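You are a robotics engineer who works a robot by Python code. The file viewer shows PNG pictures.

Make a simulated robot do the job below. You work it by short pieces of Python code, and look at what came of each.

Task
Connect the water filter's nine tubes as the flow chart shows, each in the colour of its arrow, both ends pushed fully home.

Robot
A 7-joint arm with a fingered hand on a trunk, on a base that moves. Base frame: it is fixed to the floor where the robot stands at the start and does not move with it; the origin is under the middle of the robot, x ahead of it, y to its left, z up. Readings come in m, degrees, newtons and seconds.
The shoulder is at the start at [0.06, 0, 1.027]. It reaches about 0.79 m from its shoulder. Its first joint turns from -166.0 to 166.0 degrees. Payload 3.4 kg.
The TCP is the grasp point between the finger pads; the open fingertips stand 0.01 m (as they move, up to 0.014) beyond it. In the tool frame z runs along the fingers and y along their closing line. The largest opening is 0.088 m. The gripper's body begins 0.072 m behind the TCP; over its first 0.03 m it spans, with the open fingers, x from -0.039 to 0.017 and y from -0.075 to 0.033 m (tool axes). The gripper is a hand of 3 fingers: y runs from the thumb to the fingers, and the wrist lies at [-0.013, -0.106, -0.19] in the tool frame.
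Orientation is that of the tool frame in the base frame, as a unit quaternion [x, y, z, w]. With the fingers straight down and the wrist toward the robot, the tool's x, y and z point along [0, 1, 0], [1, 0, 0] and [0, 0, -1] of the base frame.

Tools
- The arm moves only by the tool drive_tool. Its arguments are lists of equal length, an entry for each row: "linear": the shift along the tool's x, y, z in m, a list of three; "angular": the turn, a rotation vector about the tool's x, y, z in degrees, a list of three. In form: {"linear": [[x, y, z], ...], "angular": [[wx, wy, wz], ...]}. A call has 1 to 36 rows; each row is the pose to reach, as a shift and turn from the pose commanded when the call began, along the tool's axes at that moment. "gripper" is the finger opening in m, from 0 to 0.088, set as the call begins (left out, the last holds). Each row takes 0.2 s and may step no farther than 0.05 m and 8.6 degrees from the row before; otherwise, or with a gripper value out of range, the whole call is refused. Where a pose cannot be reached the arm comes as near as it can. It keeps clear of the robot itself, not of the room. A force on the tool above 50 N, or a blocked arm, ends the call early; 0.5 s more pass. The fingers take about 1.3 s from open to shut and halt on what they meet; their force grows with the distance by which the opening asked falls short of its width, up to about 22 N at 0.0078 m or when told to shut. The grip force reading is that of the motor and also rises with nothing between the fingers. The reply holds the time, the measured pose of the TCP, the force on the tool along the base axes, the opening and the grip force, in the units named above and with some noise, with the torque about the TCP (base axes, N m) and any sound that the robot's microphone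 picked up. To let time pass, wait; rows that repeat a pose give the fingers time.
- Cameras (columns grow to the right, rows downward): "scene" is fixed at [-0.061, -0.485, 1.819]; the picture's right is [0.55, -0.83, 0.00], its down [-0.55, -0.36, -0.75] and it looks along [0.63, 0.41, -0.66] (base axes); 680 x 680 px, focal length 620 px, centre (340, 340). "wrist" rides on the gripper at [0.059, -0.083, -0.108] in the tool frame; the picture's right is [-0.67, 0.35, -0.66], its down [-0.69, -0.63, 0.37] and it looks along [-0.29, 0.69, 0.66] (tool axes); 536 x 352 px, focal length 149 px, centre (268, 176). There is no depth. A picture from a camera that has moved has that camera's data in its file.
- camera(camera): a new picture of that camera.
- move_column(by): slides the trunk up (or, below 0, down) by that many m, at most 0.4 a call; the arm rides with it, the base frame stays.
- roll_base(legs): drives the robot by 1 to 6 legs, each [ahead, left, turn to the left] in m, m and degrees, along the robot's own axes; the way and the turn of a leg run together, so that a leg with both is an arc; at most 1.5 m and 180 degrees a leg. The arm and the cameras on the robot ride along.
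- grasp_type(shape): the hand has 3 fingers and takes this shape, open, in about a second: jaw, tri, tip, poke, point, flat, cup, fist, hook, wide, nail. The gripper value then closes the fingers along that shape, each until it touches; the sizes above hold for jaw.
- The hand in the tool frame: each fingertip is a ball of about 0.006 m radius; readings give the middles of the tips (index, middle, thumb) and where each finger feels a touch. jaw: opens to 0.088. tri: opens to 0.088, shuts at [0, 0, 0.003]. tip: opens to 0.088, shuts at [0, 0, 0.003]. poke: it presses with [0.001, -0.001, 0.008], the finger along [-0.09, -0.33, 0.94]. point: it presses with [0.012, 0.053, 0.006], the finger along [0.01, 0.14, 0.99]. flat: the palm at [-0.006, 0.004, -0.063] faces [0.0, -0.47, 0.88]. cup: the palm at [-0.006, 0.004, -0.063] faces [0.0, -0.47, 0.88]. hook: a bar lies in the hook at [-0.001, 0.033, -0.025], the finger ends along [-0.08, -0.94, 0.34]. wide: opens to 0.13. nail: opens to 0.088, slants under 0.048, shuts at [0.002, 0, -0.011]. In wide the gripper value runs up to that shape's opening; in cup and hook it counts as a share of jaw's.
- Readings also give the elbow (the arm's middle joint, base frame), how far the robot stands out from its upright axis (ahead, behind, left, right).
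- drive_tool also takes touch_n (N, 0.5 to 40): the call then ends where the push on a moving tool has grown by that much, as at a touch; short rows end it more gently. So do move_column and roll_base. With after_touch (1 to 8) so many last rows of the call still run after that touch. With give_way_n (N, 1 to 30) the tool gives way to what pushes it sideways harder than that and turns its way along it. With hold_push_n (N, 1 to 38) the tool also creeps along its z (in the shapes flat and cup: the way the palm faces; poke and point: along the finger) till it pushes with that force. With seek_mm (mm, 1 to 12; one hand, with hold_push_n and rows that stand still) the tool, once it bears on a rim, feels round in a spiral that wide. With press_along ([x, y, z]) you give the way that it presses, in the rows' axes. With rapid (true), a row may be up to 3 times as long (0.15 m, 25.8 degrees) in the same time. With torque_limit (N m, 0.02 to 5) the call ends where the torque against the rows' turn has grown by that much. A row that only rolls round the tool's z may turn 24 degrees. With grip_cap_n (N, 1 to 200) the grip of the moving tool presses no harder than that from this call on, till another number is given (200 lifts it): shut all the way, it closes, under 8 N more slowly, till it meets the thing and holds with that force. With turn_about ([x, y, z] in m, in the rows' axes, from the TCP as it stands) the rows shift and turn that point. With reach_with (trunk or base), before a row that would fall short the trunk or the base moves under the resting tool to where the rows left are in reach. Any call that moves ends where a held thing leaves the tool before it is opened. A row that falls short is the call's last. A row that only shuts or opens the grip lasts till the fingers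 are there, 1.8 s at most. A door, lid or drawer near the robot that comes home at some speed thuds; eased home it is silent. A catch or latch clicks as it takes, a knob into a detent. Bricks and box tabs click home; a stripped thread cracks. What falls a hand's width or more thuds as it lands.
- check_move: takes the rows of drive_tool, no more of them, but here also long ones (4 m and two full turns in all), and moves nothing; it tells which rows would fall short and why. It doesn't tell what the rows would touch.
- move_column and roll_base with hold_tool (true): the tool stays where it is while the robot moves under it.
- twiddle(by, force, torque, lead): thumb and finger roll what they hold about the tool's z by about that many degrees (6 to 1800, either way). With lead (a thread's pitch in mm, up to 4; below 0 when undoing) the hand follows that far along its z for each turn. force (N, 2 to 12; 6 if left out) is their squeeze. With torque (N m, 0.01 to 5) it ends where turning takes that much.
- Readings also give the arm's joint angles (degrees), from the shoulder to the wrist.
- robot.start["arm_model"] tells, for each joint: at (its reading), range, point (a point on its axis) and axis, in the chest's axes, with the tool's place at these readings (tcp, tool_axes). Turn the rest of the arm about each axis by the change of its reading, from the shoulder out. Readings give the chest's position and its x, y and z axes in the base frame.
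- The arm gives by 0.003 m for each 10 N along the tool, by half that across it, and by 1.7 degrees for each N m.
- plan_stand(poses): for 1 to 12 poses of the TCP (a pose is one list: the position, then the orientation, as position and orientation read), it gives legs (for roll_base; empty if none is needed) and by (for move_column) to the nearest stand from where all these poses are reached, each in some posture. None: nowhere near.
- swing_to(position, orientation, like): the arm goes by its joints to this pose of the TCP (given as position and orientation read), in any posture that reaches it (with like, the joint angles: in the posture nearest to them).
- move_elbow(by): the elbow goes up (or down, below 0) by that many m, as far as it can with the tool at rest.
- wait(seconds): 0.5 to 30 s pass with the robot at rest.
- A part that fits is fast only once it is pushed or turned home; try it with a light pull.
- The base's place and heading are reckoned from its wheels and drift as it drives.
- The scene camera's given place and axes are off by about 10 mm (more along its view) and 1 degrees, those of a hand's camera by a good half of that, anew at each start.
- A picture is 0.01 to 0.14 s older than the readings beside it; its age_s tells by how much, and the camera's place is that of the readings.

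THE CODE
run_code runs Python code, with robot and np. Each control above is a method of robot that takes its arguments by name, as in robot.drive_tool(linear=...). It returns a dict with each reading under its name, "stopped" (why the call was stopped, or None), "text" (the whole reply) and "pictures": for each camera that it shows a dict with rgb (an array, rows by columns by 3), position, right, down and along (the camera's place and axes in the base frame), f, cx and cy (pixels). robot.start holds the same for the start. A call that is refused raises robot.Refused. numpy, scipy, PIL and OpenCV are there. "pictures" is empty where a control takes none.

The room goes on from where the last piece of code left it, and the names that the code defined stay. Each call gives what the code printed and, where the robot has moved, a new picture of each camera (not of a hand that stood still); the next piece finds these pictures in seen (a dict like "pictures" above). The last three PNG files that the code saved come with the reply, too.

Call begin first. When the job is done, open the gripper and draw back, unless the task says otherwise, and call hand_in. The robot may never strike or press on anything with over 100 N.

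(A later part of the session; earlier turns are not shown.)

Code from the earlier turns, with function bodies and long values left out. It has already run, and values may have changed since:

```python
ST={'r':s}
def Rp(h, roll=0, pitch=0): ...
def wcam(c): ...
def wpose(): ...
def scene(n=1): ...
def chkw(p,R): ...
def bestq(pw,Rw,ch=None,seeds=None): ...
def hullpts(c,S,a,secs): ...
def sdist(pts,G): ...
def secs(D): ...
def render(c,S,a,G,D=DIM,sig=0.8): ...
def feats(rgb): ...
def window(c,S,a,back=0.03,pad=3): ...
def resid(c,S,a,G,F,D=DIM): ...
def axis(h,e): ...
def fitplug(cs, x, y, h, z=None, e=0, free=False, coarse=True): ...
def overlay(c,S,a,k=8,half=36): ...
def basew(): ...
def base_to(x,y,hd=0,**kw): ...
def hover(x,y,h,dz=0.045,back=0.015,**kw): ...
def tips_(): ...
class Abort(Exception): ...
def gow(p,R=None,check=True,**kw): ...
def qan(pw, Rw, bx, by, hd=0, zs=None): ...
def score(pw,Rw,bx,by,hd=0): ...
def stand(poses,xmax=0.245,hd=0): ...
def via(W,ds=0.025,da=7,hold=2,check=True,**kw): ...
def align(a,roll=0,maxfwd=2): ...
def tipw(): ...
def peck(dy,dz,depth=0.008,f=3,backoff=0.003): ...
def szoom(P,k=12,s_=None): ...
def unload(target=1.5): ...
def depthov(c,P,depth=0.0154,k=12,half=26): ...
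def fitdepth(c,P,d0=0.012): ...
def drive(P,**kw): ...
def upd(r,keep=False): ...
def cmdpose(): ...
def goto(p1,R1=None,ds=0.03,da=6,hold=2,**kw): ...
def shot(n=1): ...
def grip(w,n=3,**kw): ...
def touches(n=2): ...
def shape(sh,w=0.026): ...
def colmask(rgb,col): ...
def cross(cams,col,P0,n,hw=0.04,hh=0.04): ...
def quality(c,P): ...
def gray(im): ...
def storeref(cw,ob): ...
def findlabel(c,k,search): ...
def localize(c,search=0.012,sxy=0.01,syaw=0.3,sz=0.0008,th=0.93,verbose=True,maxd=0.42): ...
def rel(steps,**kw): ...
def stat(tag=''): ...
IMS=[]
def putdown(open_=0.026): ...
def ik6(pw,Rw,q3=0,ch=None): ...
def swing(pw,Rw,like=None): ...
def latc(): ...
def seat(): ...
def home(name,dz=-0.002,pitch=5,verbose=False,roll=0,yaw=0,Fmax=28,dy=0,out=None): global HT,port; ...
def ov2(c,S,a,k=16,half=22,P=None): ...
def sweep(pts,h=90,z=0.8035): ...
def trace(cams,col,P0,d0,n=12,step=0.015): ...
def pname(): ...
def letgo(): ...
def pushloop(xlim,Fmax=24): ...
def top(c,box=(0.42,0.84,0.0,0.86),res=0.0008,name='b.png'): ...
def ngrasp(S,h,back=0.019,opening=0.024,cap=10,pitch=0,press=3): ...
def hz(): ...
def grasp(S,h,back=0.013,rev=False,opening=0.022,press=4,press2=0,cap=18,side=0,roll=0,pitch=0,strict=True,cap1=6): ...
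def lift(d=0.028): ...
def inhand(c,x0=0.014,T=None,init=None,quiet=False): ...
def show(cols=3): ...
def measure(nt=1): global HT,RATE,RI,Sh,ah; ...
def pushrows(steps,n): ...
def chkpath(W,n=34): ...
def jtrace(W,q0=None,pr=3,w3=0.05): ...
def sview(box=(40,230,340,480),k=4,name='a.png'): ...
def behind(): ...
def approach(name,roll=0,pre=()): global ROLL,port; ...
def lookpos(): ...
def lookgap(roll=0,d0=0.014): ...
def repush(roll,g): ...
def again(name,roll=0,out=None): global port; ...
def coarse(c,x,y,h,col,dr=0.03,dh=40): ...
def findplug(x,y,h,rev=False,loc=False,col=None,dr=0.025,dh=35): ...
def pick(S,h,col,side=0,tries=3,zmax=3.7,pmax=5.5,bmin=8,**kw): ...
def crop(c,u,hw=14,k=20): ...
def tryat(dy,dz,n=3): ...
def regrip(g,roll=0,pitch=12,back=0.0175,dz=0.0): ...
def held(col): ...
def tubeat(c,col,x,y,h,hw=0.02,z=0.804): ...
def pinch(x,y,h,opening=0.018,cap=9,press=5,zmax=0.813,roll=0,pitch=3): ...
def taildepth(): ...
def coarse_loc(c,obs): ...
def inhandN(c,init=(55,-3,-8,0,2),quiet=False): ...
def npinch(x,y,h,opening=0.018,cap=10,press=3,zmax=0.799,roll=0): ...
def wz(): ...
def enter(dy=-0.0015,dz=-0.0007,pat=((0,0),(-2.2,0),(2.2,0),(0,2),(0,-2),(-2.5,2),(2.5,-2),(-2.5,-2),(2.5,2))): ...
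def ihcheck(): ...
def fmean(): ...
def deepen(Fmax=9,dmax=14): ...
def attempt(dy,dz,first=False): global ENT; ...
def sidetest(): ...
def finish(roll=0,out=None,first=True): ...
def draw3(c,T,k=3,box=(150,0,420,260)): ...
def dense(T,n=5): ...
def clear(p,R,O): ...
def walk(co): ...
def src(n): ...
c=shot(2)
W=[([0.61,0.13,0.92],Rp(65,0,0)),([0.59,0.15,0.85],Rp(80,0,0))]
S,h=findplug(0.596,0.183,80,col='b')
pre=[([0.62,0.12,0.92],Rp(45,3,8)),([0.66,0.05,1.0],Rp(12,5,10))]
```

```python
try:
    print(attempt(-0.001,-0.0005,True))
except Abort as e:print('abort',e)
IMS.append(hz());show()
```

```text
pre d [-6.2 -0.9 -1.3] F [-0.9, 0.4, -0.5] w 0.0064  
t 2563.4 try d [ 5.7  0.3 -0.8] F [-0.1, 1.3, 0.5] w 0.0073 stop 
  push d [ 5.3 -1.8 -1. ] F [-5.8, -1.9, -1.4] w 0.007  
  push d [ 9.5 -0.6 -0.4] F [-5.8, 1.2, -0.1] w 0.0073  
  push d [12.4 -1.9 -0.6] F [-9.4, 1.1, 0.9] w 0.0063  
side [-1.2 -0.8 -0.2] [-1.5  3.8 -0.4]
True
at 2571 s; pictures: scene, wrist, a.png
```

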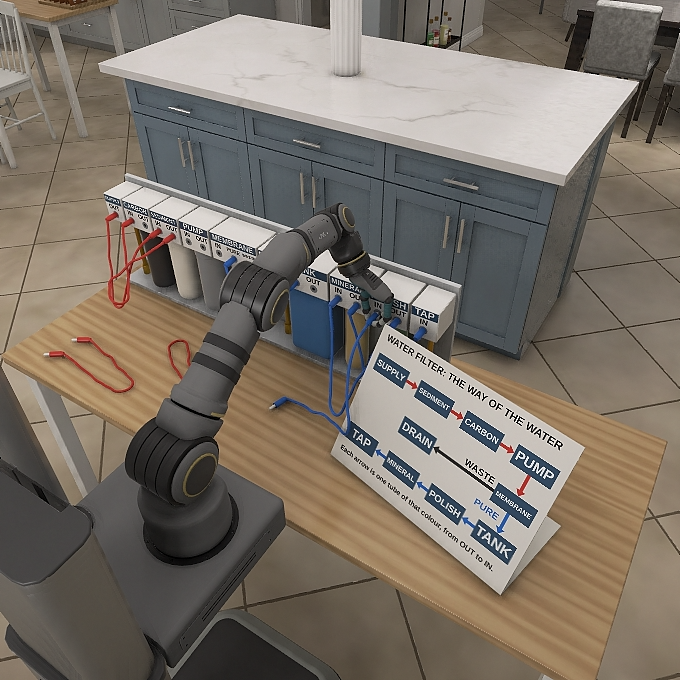

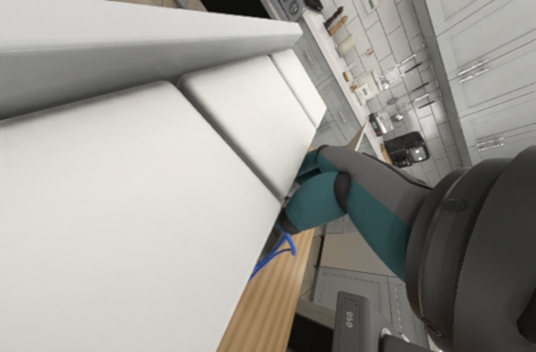

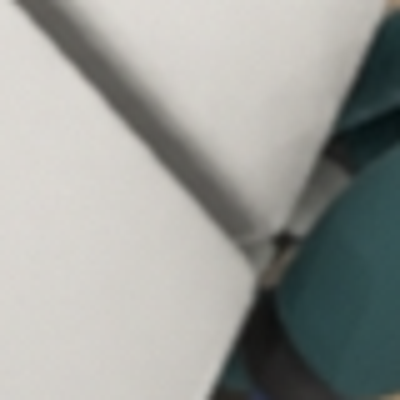

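```python
finish(5,first=False);show();sview((200,240,440,520),4,'b.png')
```

```text
regrip 0.0099 [-1.7, -0.9, -0.3] [[7.6, 5.9, 3.0], [-6.8, 5.9, 1.1], [0.2, -8.1, 1.9]]
-20:[-4, 0, 0] -18:[-10, -3, 0] -18:[-13, -2, 1] -15:[-13, 1, 1] -12:[-10, 1, 0]snap -9:[-12, 1, 2]
gap mm 1.0  (dy 1.5 dz -0.1)
POL_I ('snap', 1.0)
at 2588 s; pictures: scene, wrist, a.png, b.png
```

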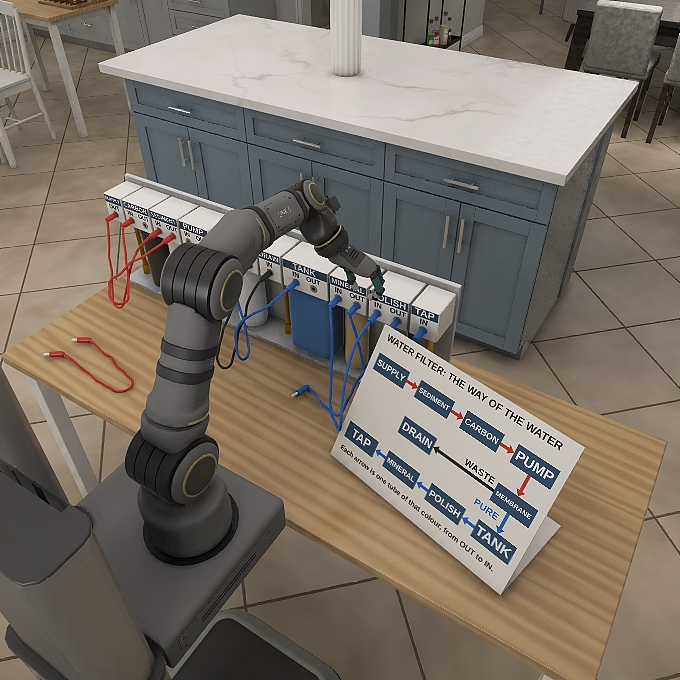

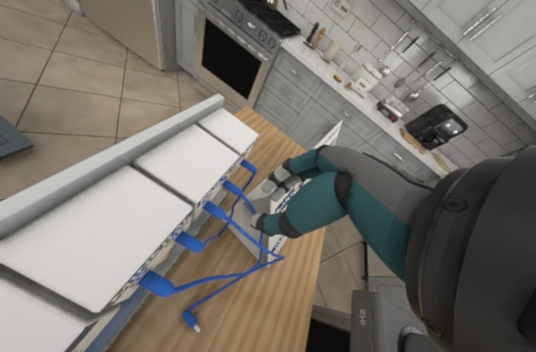

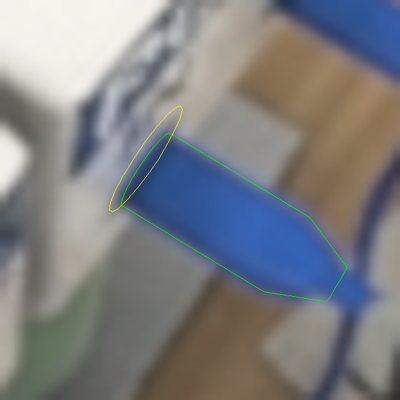

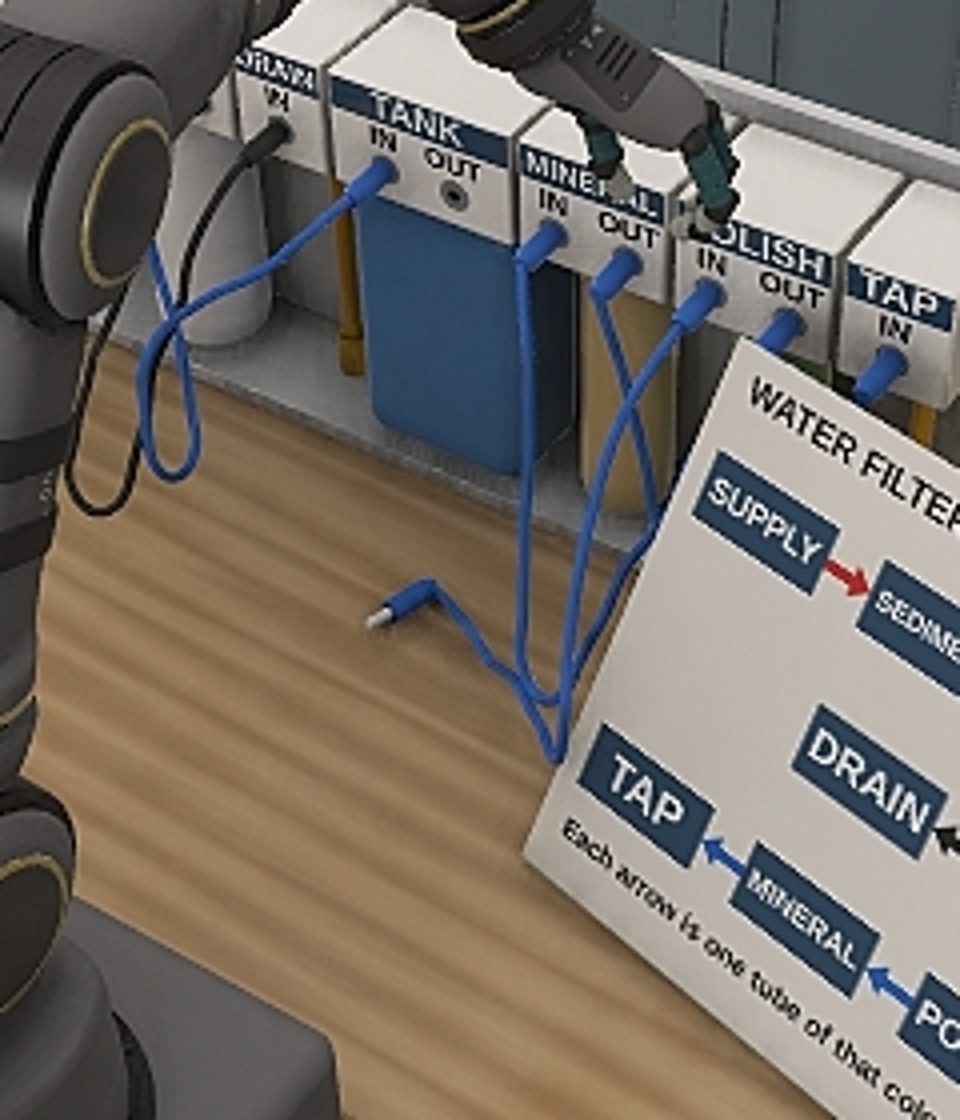

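```python
via([([0.70,0.05,1.10],Rp(15,8,12)),([0.66,0.11,1.03],Rp(30,12,10))]);c=shot(2);localize(c);c1=wcam(c)
W=[([0.64,0.12,0.93],Rp(70,5,0))];via(W);c2=wcam(shot(2))
top(c2,(0.55,0.84,-0.08,0.35),0.0004);print(ST['r']['joint angles'])
sview((270,360,370,450),8,'a.png')
```

```text
loc ports [12] labels [12, 13, 15, 16, 17] d [-0.9 -0.8 -0.2  0. ] rms 0.44 yaw 5.6
[-6.9, 13.2, 16.8, 131.7, -68.2, 27.0, 103.1]
at 2593 s; pictures: scene, wrist, b.png, a.png
```

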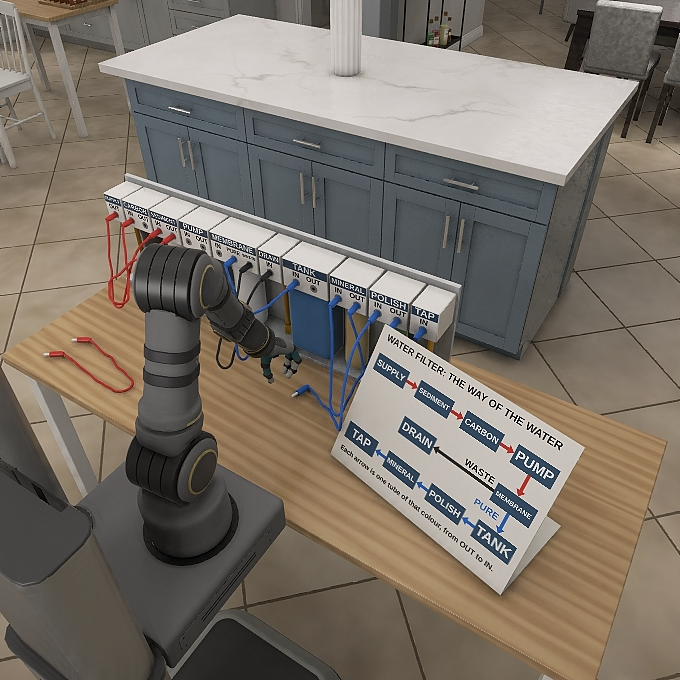

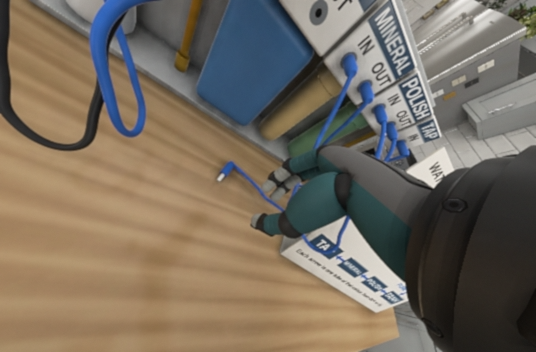

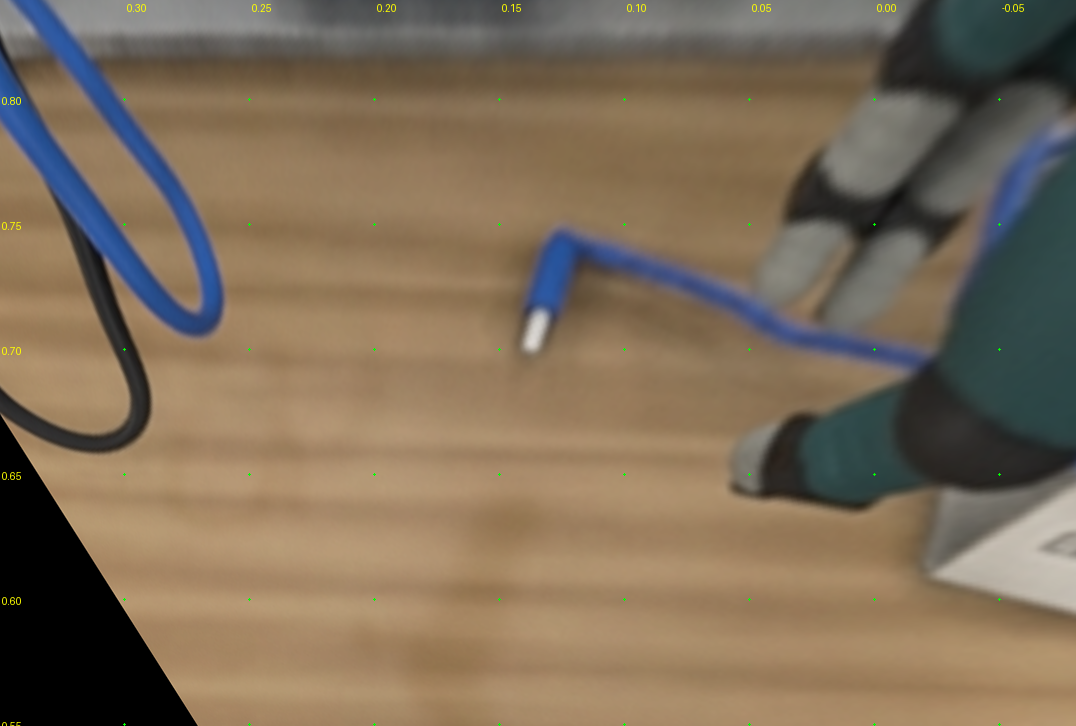

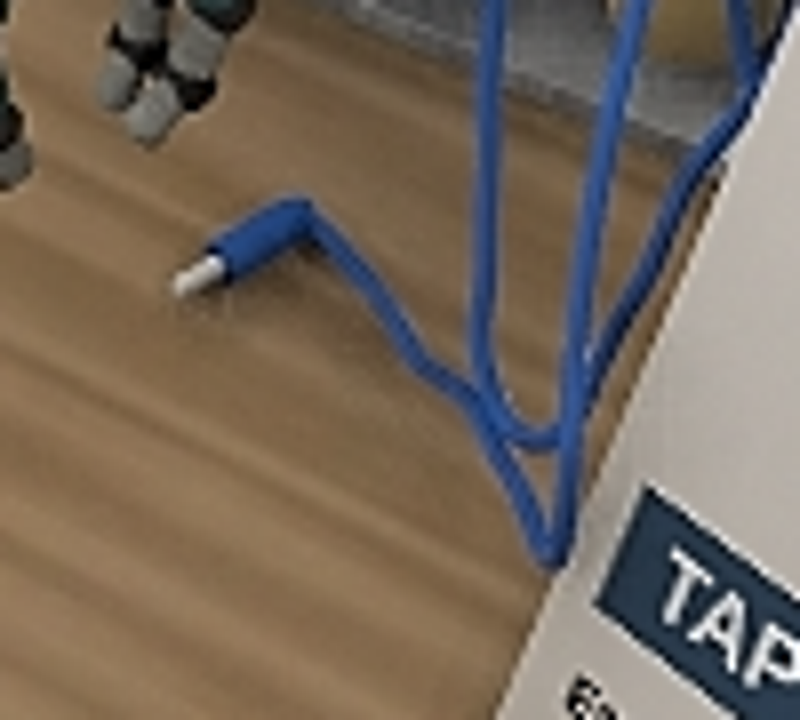

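```python
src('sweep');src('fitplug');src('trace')
o=fitplug([c1,c2],0.716,0.133,165,free=True);print(o)
IMS.append(overlay(c2,o[0],axis(o[1],o[2])));IMS.append(overlay(c1,o[0],axis(o[1],o[2])));show()
```

```text
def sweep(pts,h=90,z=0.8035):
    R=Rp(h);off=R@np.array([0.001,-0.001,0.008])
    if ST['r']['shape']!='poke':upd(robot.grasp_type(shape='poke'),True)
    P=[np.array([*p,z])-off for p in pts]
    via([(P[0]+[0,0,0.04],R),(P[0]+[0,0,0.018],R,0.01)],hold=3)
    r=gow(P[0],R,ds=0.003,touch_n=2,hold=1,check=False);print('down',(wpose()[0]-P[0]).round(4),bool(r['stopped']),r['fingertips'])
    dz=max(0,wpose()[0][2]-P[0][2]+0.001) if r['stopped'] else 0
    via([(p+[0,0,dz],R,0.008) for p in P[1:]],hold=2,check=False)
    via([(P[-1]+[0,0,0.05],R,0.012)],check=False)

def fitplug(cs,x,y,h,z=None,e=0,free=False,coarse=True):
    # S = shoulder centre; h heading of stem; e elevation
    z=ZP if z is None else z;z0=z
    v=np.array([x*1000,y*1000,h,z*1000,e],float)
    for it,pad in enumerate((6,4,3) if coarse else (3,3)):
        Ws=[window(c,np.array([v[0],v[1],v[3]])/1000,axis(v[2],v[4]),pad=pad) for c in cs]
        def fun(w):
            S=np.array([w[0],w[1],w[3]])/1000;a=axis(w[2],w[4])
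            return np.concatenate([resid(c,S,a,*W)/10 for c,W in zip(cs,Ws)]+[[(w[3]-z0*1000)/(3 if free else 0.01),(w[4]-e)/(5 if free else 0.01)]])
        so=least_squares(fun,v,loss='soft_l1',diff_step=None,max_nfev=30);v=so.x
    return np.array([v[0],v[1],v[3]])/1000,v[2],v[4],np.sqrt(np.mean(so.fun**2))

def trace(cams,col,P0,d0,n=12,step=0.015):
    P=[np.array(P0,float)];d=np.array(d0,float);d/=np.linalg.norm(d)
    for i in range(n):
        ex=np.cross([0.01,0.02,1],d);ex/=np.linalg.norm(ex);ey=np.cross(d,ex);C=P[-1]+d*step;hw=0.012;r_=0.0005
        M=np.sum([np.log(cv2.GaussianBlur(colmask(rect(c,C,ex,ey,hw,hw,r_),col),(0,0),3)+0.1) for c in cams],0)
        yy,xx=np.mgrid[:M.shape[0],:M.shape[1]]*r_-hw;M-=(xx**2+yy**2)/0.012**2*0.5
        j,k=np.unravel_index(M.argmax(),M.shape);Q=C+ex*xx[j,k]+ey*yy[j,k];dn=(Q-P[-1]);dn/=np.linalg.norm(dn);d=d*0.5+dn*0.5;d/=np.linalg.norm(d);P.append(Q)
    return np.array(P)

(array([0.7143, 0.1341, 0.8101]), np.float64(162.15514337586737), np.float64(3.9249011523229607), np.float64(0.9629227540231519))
at 2593 s; pictures: a.png
```

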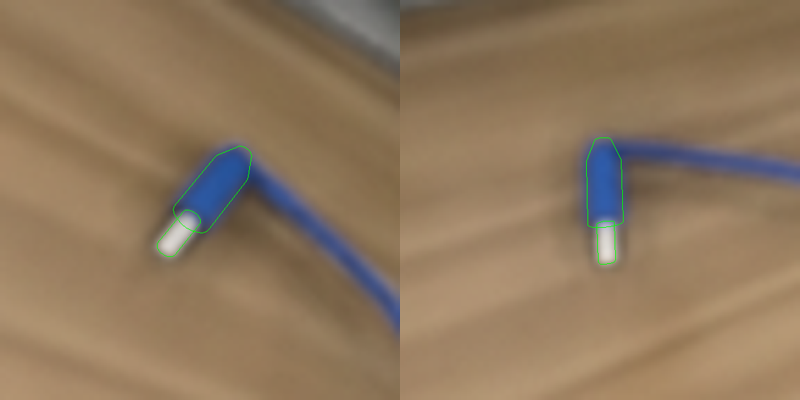

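```python
T0=np.array([0.7467,0.1237])
pts=[T0+0.036*axis(a,0)[:2] for a in (197,180,160,140,120,105)];print(np.round(pts,3))
upd(robot.grasp_type(shape='poke'),True)
via([([0.67,0.125,0.86],Rp(80))])
sweep(pts,h=80)
via([([0.70,0.125,0.86],Rp(80))]);c2=wcam(shot(2));top(c2,(0.6,0.84,0.0,0.3),0.0003);print(ST['r']['joint angles'])
```

```text
[[0.712 0.113]
 [0.711 0.124]
 [0.713 0.136]
 [0.719 0.147]
 [0.729 0.155]
 [0.737 0.158]]
down [-0.0015 -0.0009  0.0004] False [[0.0016, 0.0008, 0.0017], [-0.0071, -0.0032, -0.0384], [0.0048, -0.0029, -0.0334]]
[-5.9, 33.9, 14.0, 121.7, -113.0, 24.6, 133.7]
at 2605 s; pictures: scene, wrist, b.png
```

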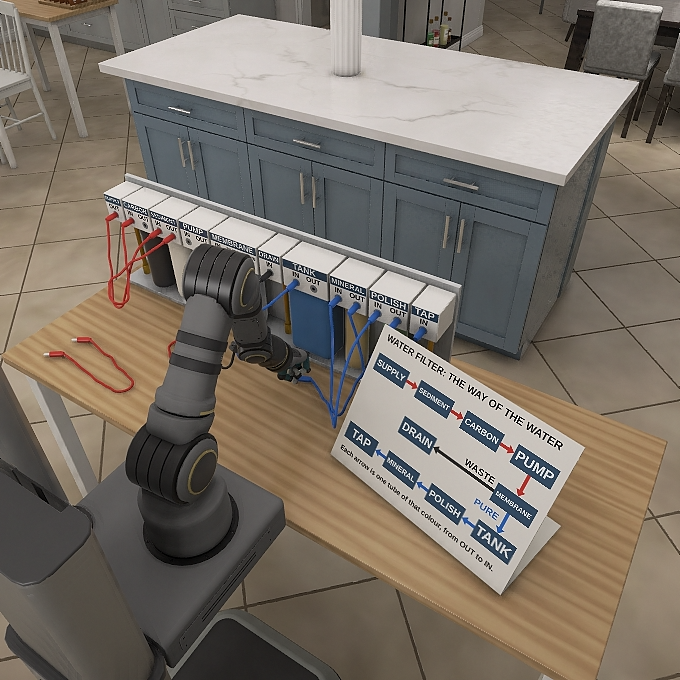

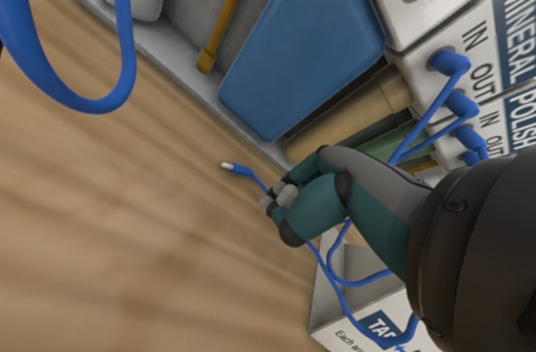

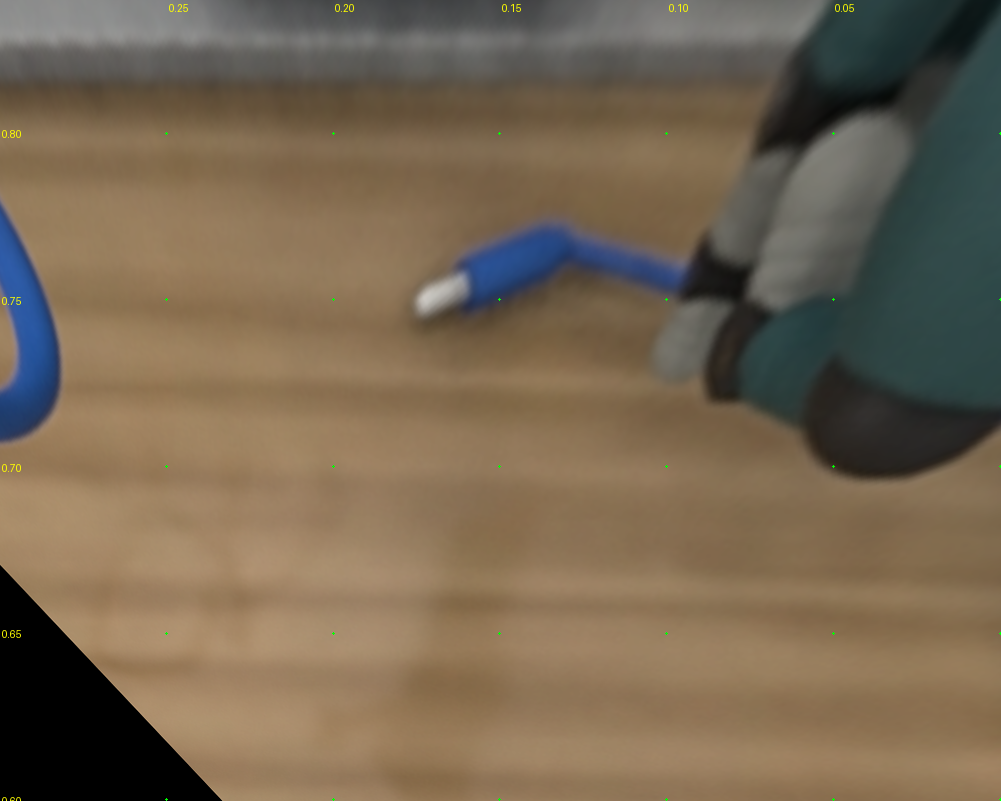

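```python
shape('tri',0.022)
W=[([0.735,0.135,0.855],Rp(100)),([0.765,0.13,0.85],Rp(113))];print(chkpath(W)[:100]);jtrace(W,ST['r']['joint angles'],4)
via(W[:1])
c=wcam(shot(2));sc,P,h=coarse(c,0.754,0.16,115,'b');S,h,e,rm=fitplug([c],P[0],P[1],h);print(sc,S,h,rm)
via([(S-axis(h,0)*0.02+[0,0,0.04],Rp(h))])
c=wcam(shot(2));S,h,e,rm=fitplug([c],S[0],S[1],h);print(S,h,rm);IMS.append(overlay(c,S,axis(h,e)));print(ST['r']['joint angles'],ST['r']['wrist_force']);show()
```

```text
every row is in reach
fingertips at the last pose, as now bent (base frame): [[0.767, 0.19, 0.848], 
0 [0.707 0.128 0.859] 84 [  -5.   35.   14.  120. -117.   22.  133.] 0.0
4 [0.735 0.135 0.855] 100 [   2.   39.   16.  114. -134.   13.  130.] 0.0
7 [0.765 0.13  0.85 ] 113 [  10.   45.   21.  104. -147.    3.  125.] 0.0
1.4633498030768501 [0.7546 0.1603 0.8081] 110.7482765118211 0.710118340530091
[0.7543 0.1598 0.8081] 111.71514652617283 0.7217454623209303
[7.0, 44.9, 19.9, 105.1, -142.2, 5.4, 123.6] [0.8, -0.4, -0.2]
at 2612 s; pictures: scene, wrist, a.png
```

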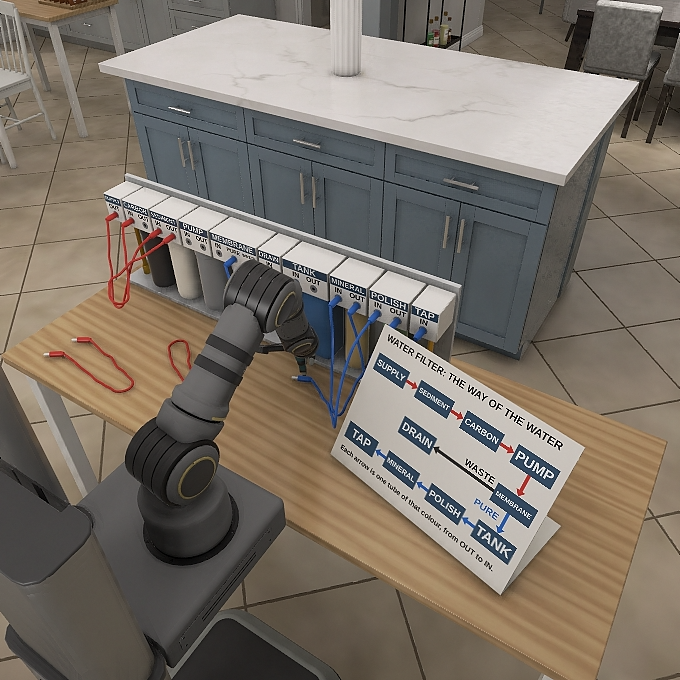

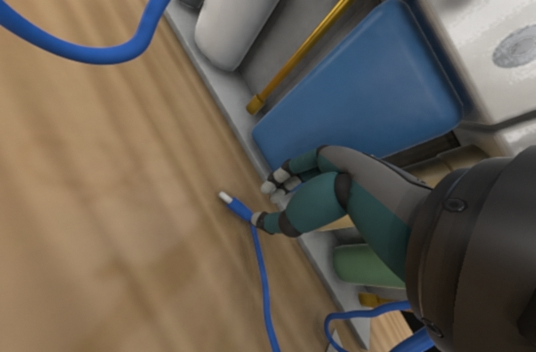

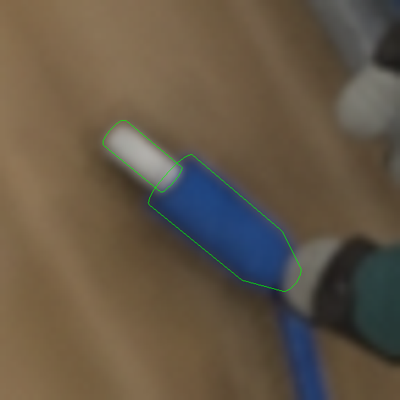

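```python
try:
    pick(S,h,'b',tries=1)
except Abort as e:print('abort',e)
IMS.append(hz());print(ST['r']['joint angles']);show()
```

```text
dz 1.4 -> 1.0 Fz 12 shut 0.0077 20.5 [[5.7, 7.3, 6.2], [-7.7, 7.2, 3.6], [1.5, -9.0, 4.2]]
t 2621.3 inhand: back 15.4 y 0.0 z 2.6 yaw -1.2 pitch 4.2 score 0.09 tip [30.7 -0.6  4.8]
[14.2, 50.7, 27.5, 103.5, -137.5, 6.9, 113.2]
at 2621 s; pictures: scene, wrist, a.png
```

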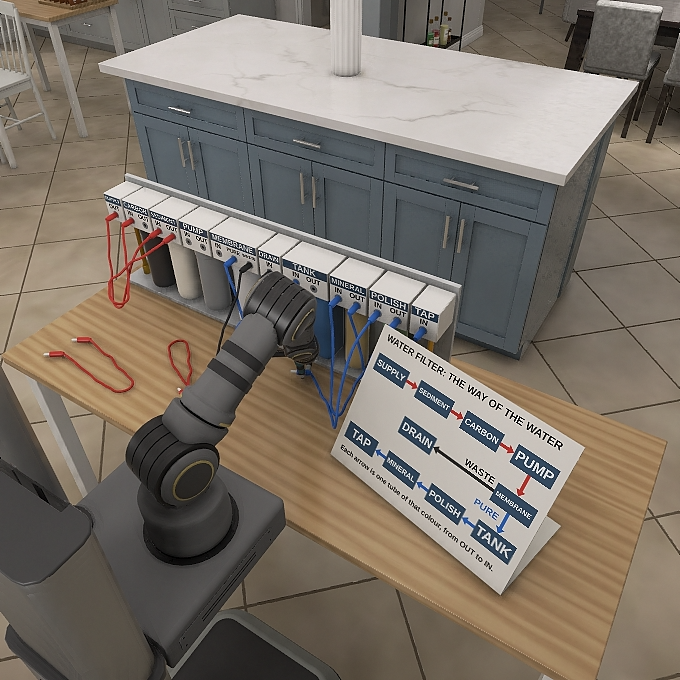

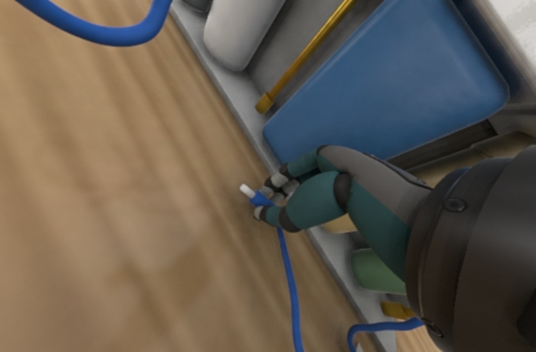

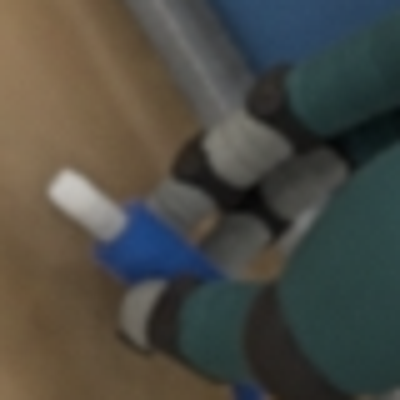

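```python
pre=[([0.70,0.15,0.85],Rp(90,0,3)),([0.635,0.15,0.885],Rp(65,3,5)),([0.635,0.15,0.98],Rp(30,8,10))]
print(chkpath(pre+[([0.725,0.1555,1.028],Rp(0,8,10)),([0.81,0.1555,1.022],Rp(0,8,0))])[:200]);jtrace(pre+[([0.725,0.1555,1.028],Rp(0,8,10))],ST['r']['joint angles'],5)
try:approach('TNK_O',8,pre=pre)
except Abort as e:print('abort',e)
show();sview((200,240,440,520),4,'b.png');print(ST['r']['joint angles'])
```

```text
every row is in reach
fingertips at the last pose, as now bent (base frame): [[0.807, 0.197, 1.019], [0.791, 0.195, 1.019], [0.798, 0.216, 1.023]]
0 [0.748 0.147 0.834] 107 [  15.   49.   30.  108. -136.   12.  116.] 0.0
5 [0.689 0.15  0.856] 86 [  14.   40.   36.  124. -121.   31.  130.] 0.0
10 [0.635 0.15  0.885] 65 [ 11.  30.  42. 132. -98.  41. 138.] 0.0
15 [0.635 0.15  0.944] 43 [ 15.  20.  49. 128. -69.  48. 134.] 0.0
20 [0.661 0.152 0.994] 21 [ 14.  21.  50. 114. -55.  63. 137.] 0.0
25 [0.725 0.155 1.028] 0 [  3.  36.  44.  86. -53.  84. 144.] 0.0
loc ports [12] labels [11, 12, 13] d [-0.   0.2 -0.9  0.2] rms 0.54 yaw 5.83
t 2625.1 inhand: back 15.2 y -0.2 z 1.9 yaw -2.3 pitch 3.0 score 0.05 tip [30.6 -1.4  3.5]
t 2628.2 inhand: back 15.1 y -0.2 z 1.6 yaw -1.7 pitch 4.9 score 0.07 tip [30.4 -1.1  4.2]
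[-4.1, 51.5, 38.4, 58.3, -52.6, 96.2, 127.7]
at 2628 s; pictures: scene, wrist, a.png, b.png
```

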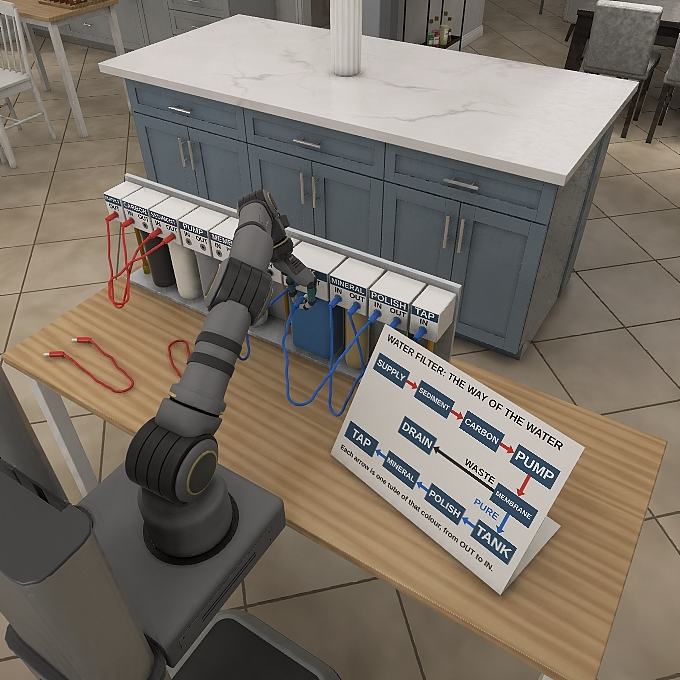

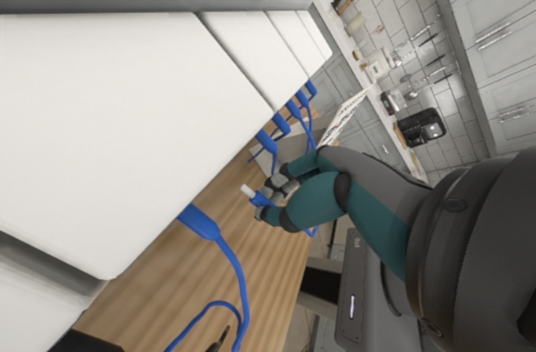

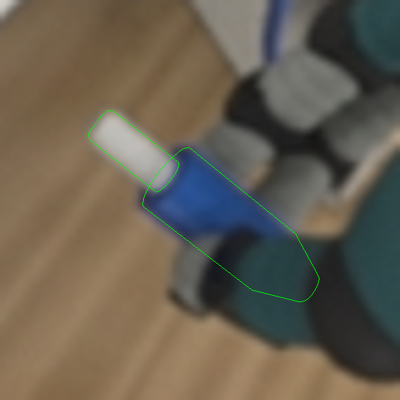

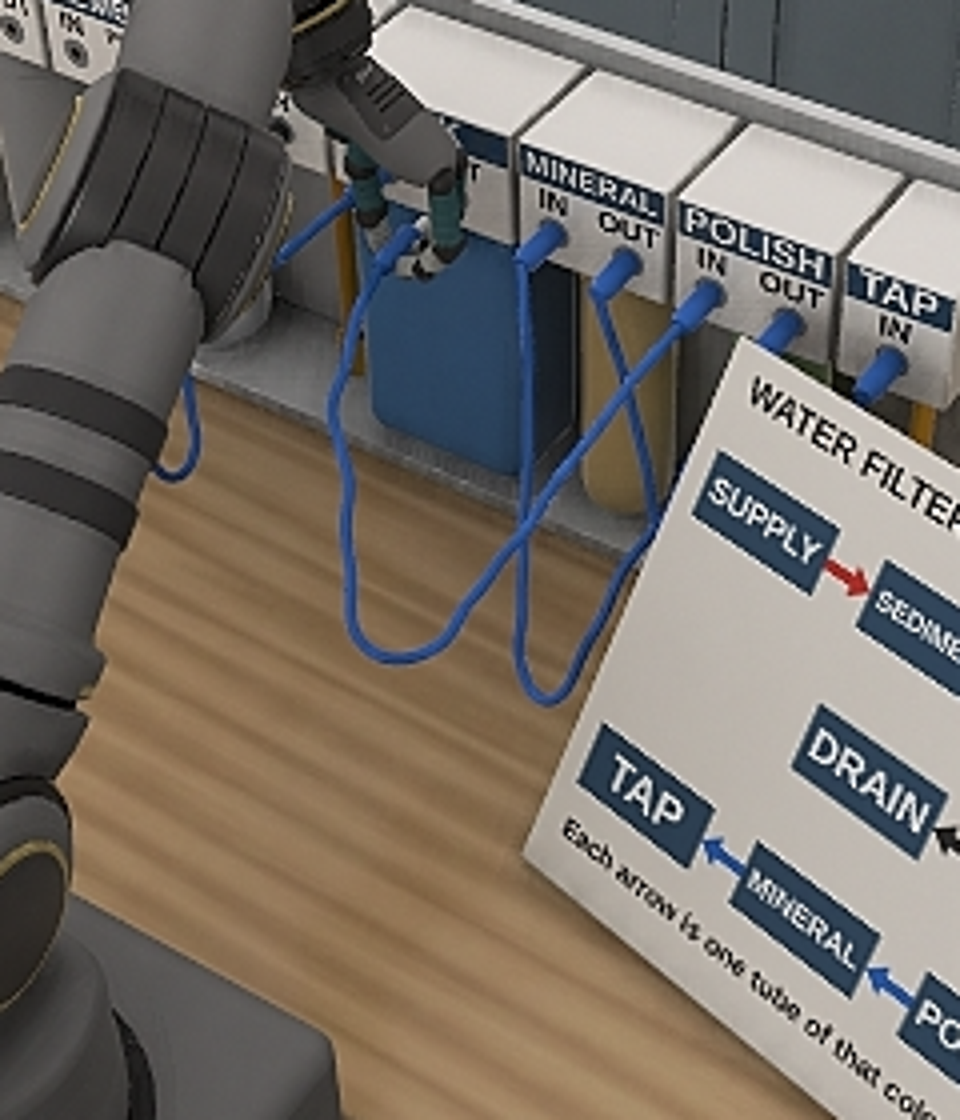

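```python
try:
    ok=attempt(-0.001,-0.0005,True);print(ok)
    if ok:finish(8,first=False)
except Abort as e:print('abort',e)
show();sview((200,240,440,520),4,'b.png');print(ST['r']['joint angles'])
```

```text
pre d [-6.  -0.7  0.1] F [0.3, -1.0, -0.5] w 0.0076  
t 2632.3 try d [ 5.5 -0.2 -2.4] F [2.0, 0.2, -1.3] w 0.0076 stop 
  push d [ 5.3 -1.4 -0.8] F [-4.5, -0.2, -1.1] w 0.0064  
  push d [ 7.9 -0.8 -2.2] F [-8.4, -0.6, 0.7] w 0.0061  
  push d [ 9.  -1.1 -0.6] F [-10.7, 0.0, 0.6] w 0.0065  
side [-2.7 -1.   0.5] [-5.7  0.7 -0.9]
abort not in
[-8.3, 57.2, 35.0, 46.5, -54.8, 96.2, 127.2]
at 2638 s; pictures: scene, wrist, a.png, b.png
```

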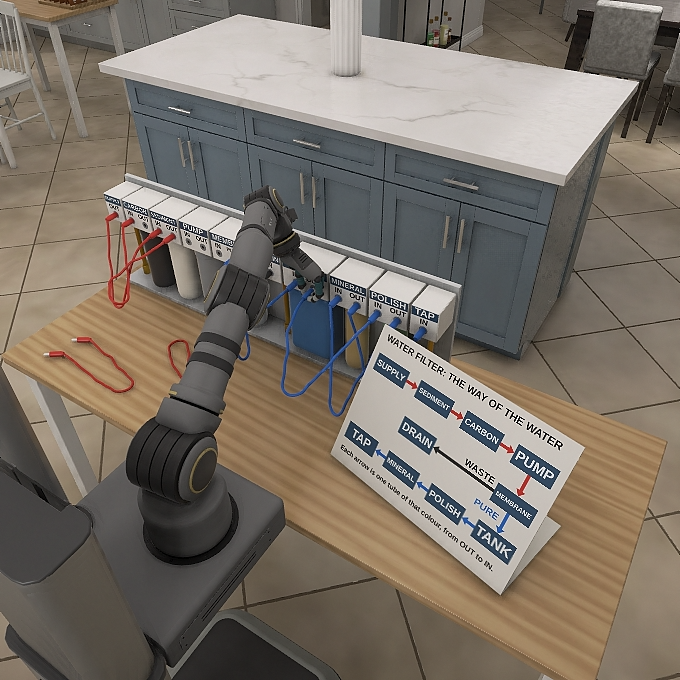

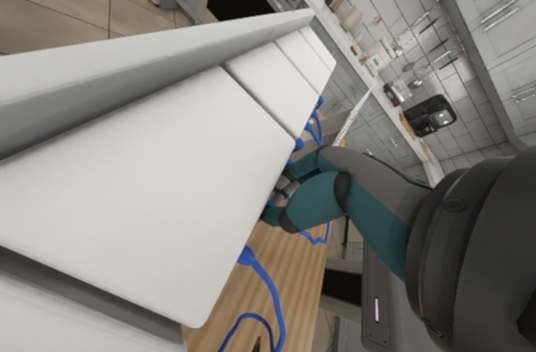

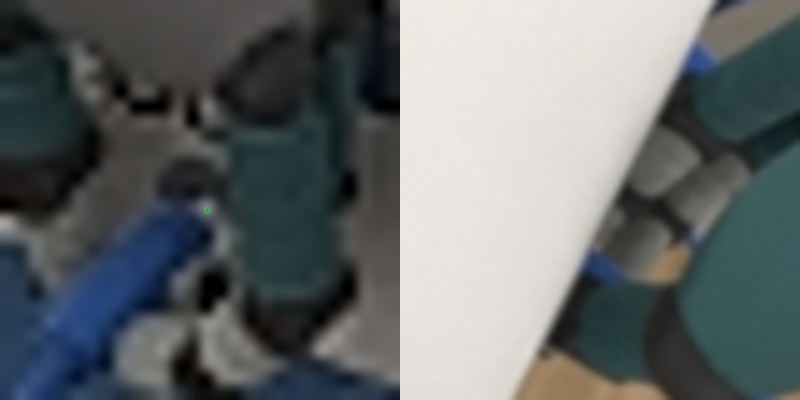

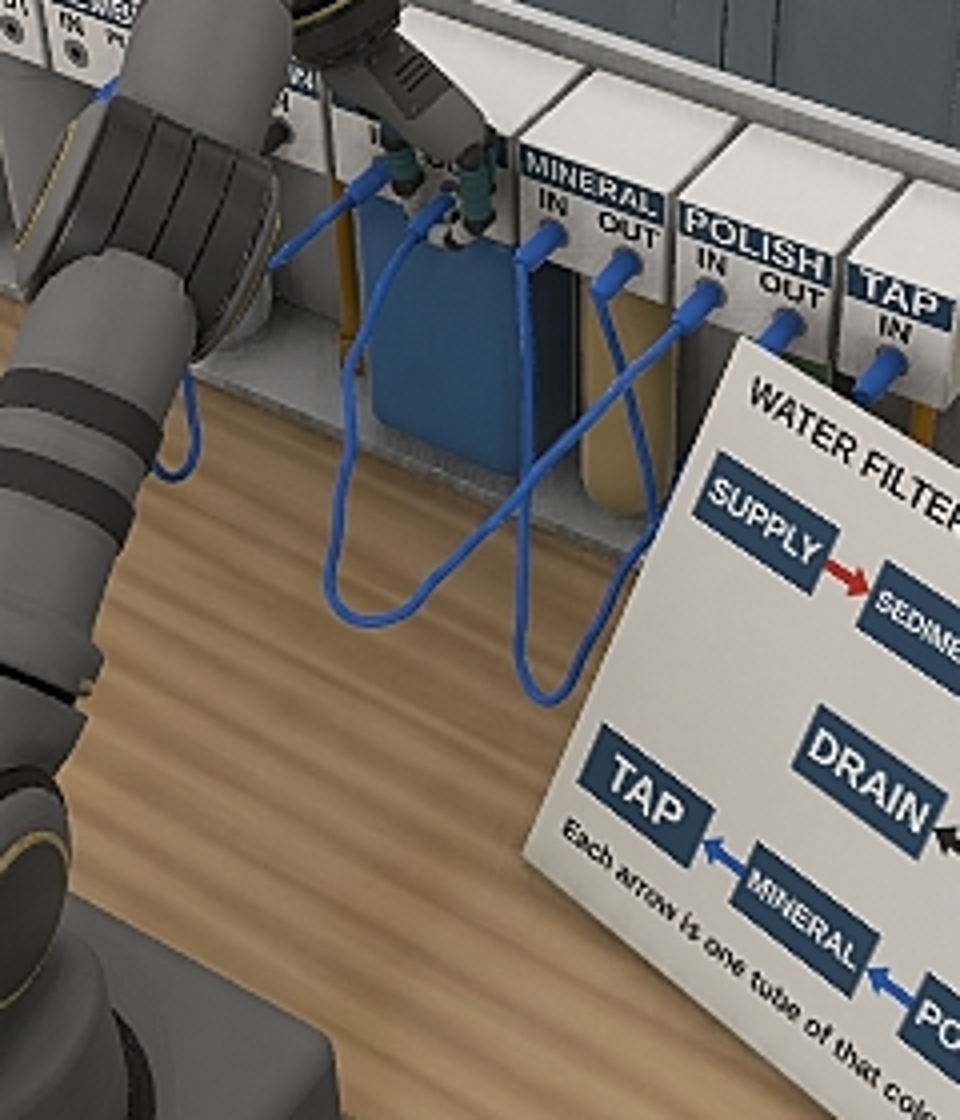

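```python
try:finish(8,first=False)
except Abort as e:print('abort',e)
show();sview((200,240,440,520),4,'b.png');print(ST['r']['joint angles'])
```

```text
regrip 0.0074 [2.0, 0.3, -0.4] [[6.9, 6.4, 2.6], [-11.2, 5.3, 2.5], [-0.6, -8.6, 0.2]]
-20:[-6, -2, 0] -18:[-9, -2, 0] -17:[-11, -3, 1] -13:[-14, -1, 0] -13:[-19, 0, 0] -11:[-21, 0, 0]
gap mm 6.8  (dy -0.0 dz -0.0)
regrip 0.0085 [1.1, 2.2, -0.4] [[7.3, 6.5, 2.8], [-10.1, 6.3, 1.9], [-0.1, -6.9, 2.5]]
-23:[-5, 0, 0] -21:[-10, -2, 0] -19:[-12, -2, 0] -16:[-12, 0, 0] -15:[-14, -1, -1]snap -13:[-17, -1, 1]
gap mm 0.8  (dy -0.7 dz 0.0)
TNK_O ('snap', 0.8)
[1.3, 26.3, 40.1, 86.1, -48.3, 84.6, 140.7]
at 2669 s; pictures: scene, wrist, a.png, b.png
```

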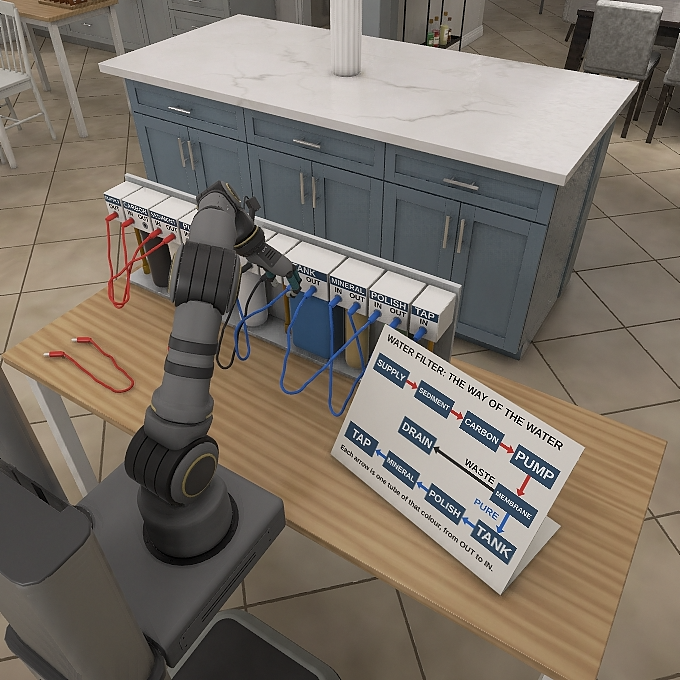

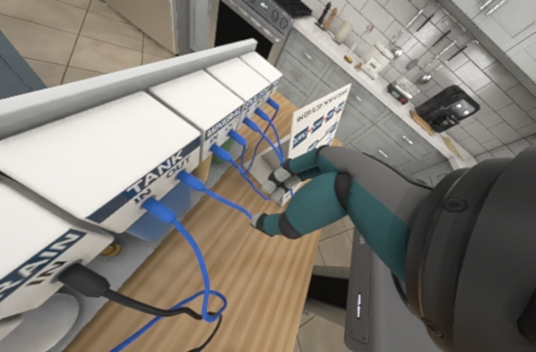

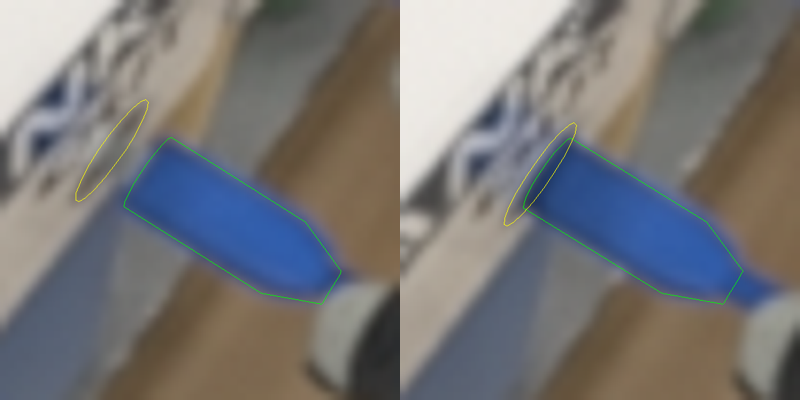

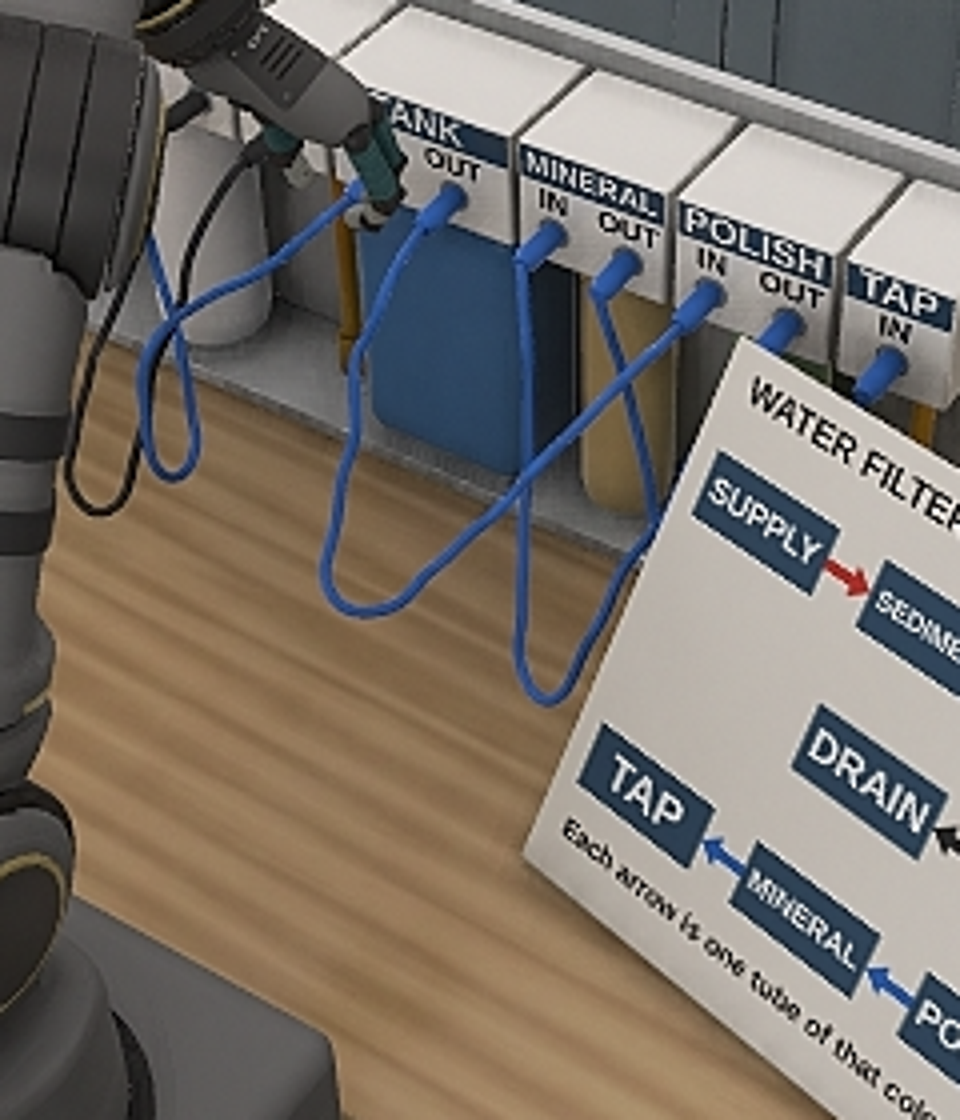

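```python
via([([0.64,0.12,1.10],Rp(30,12,10))])
base_to(0.17,0.40);print(wpose()[0],ST['r']['joint angles'])
via([([0.62,0.46,1.03],Rp(35,12,10))]);c=shot(2);localize(c,search=0.018,sxy=0.02,syaw=0.6);c1=wcam(c)
top(c1,(0.44,0.84,0.15,0.8),0.0006);print(ST['r']['joint angles'],basew())
```

```text
base [0.174 0.396 0.267] None
[0.5981 0.4978 1.0993] [19.2, -5.9, 41.1, 114.9, -23.0, 58.5, 94.5]
loc ports [5, 6, 7] labels [7, 8, 9, 11] d [ 2.  -0.1  0.4  0.2] rms 0.24 yaw 6.02
[21.7, 2.6, 37.7, 121.1, -32.6, 43.9, 94.2] (np.float64(0.17197758497874516), np.float64(0.39783820285885585), np.float64(0.08221532608863846))
at 2675 s; pictures: scene, wrist, b.png
```

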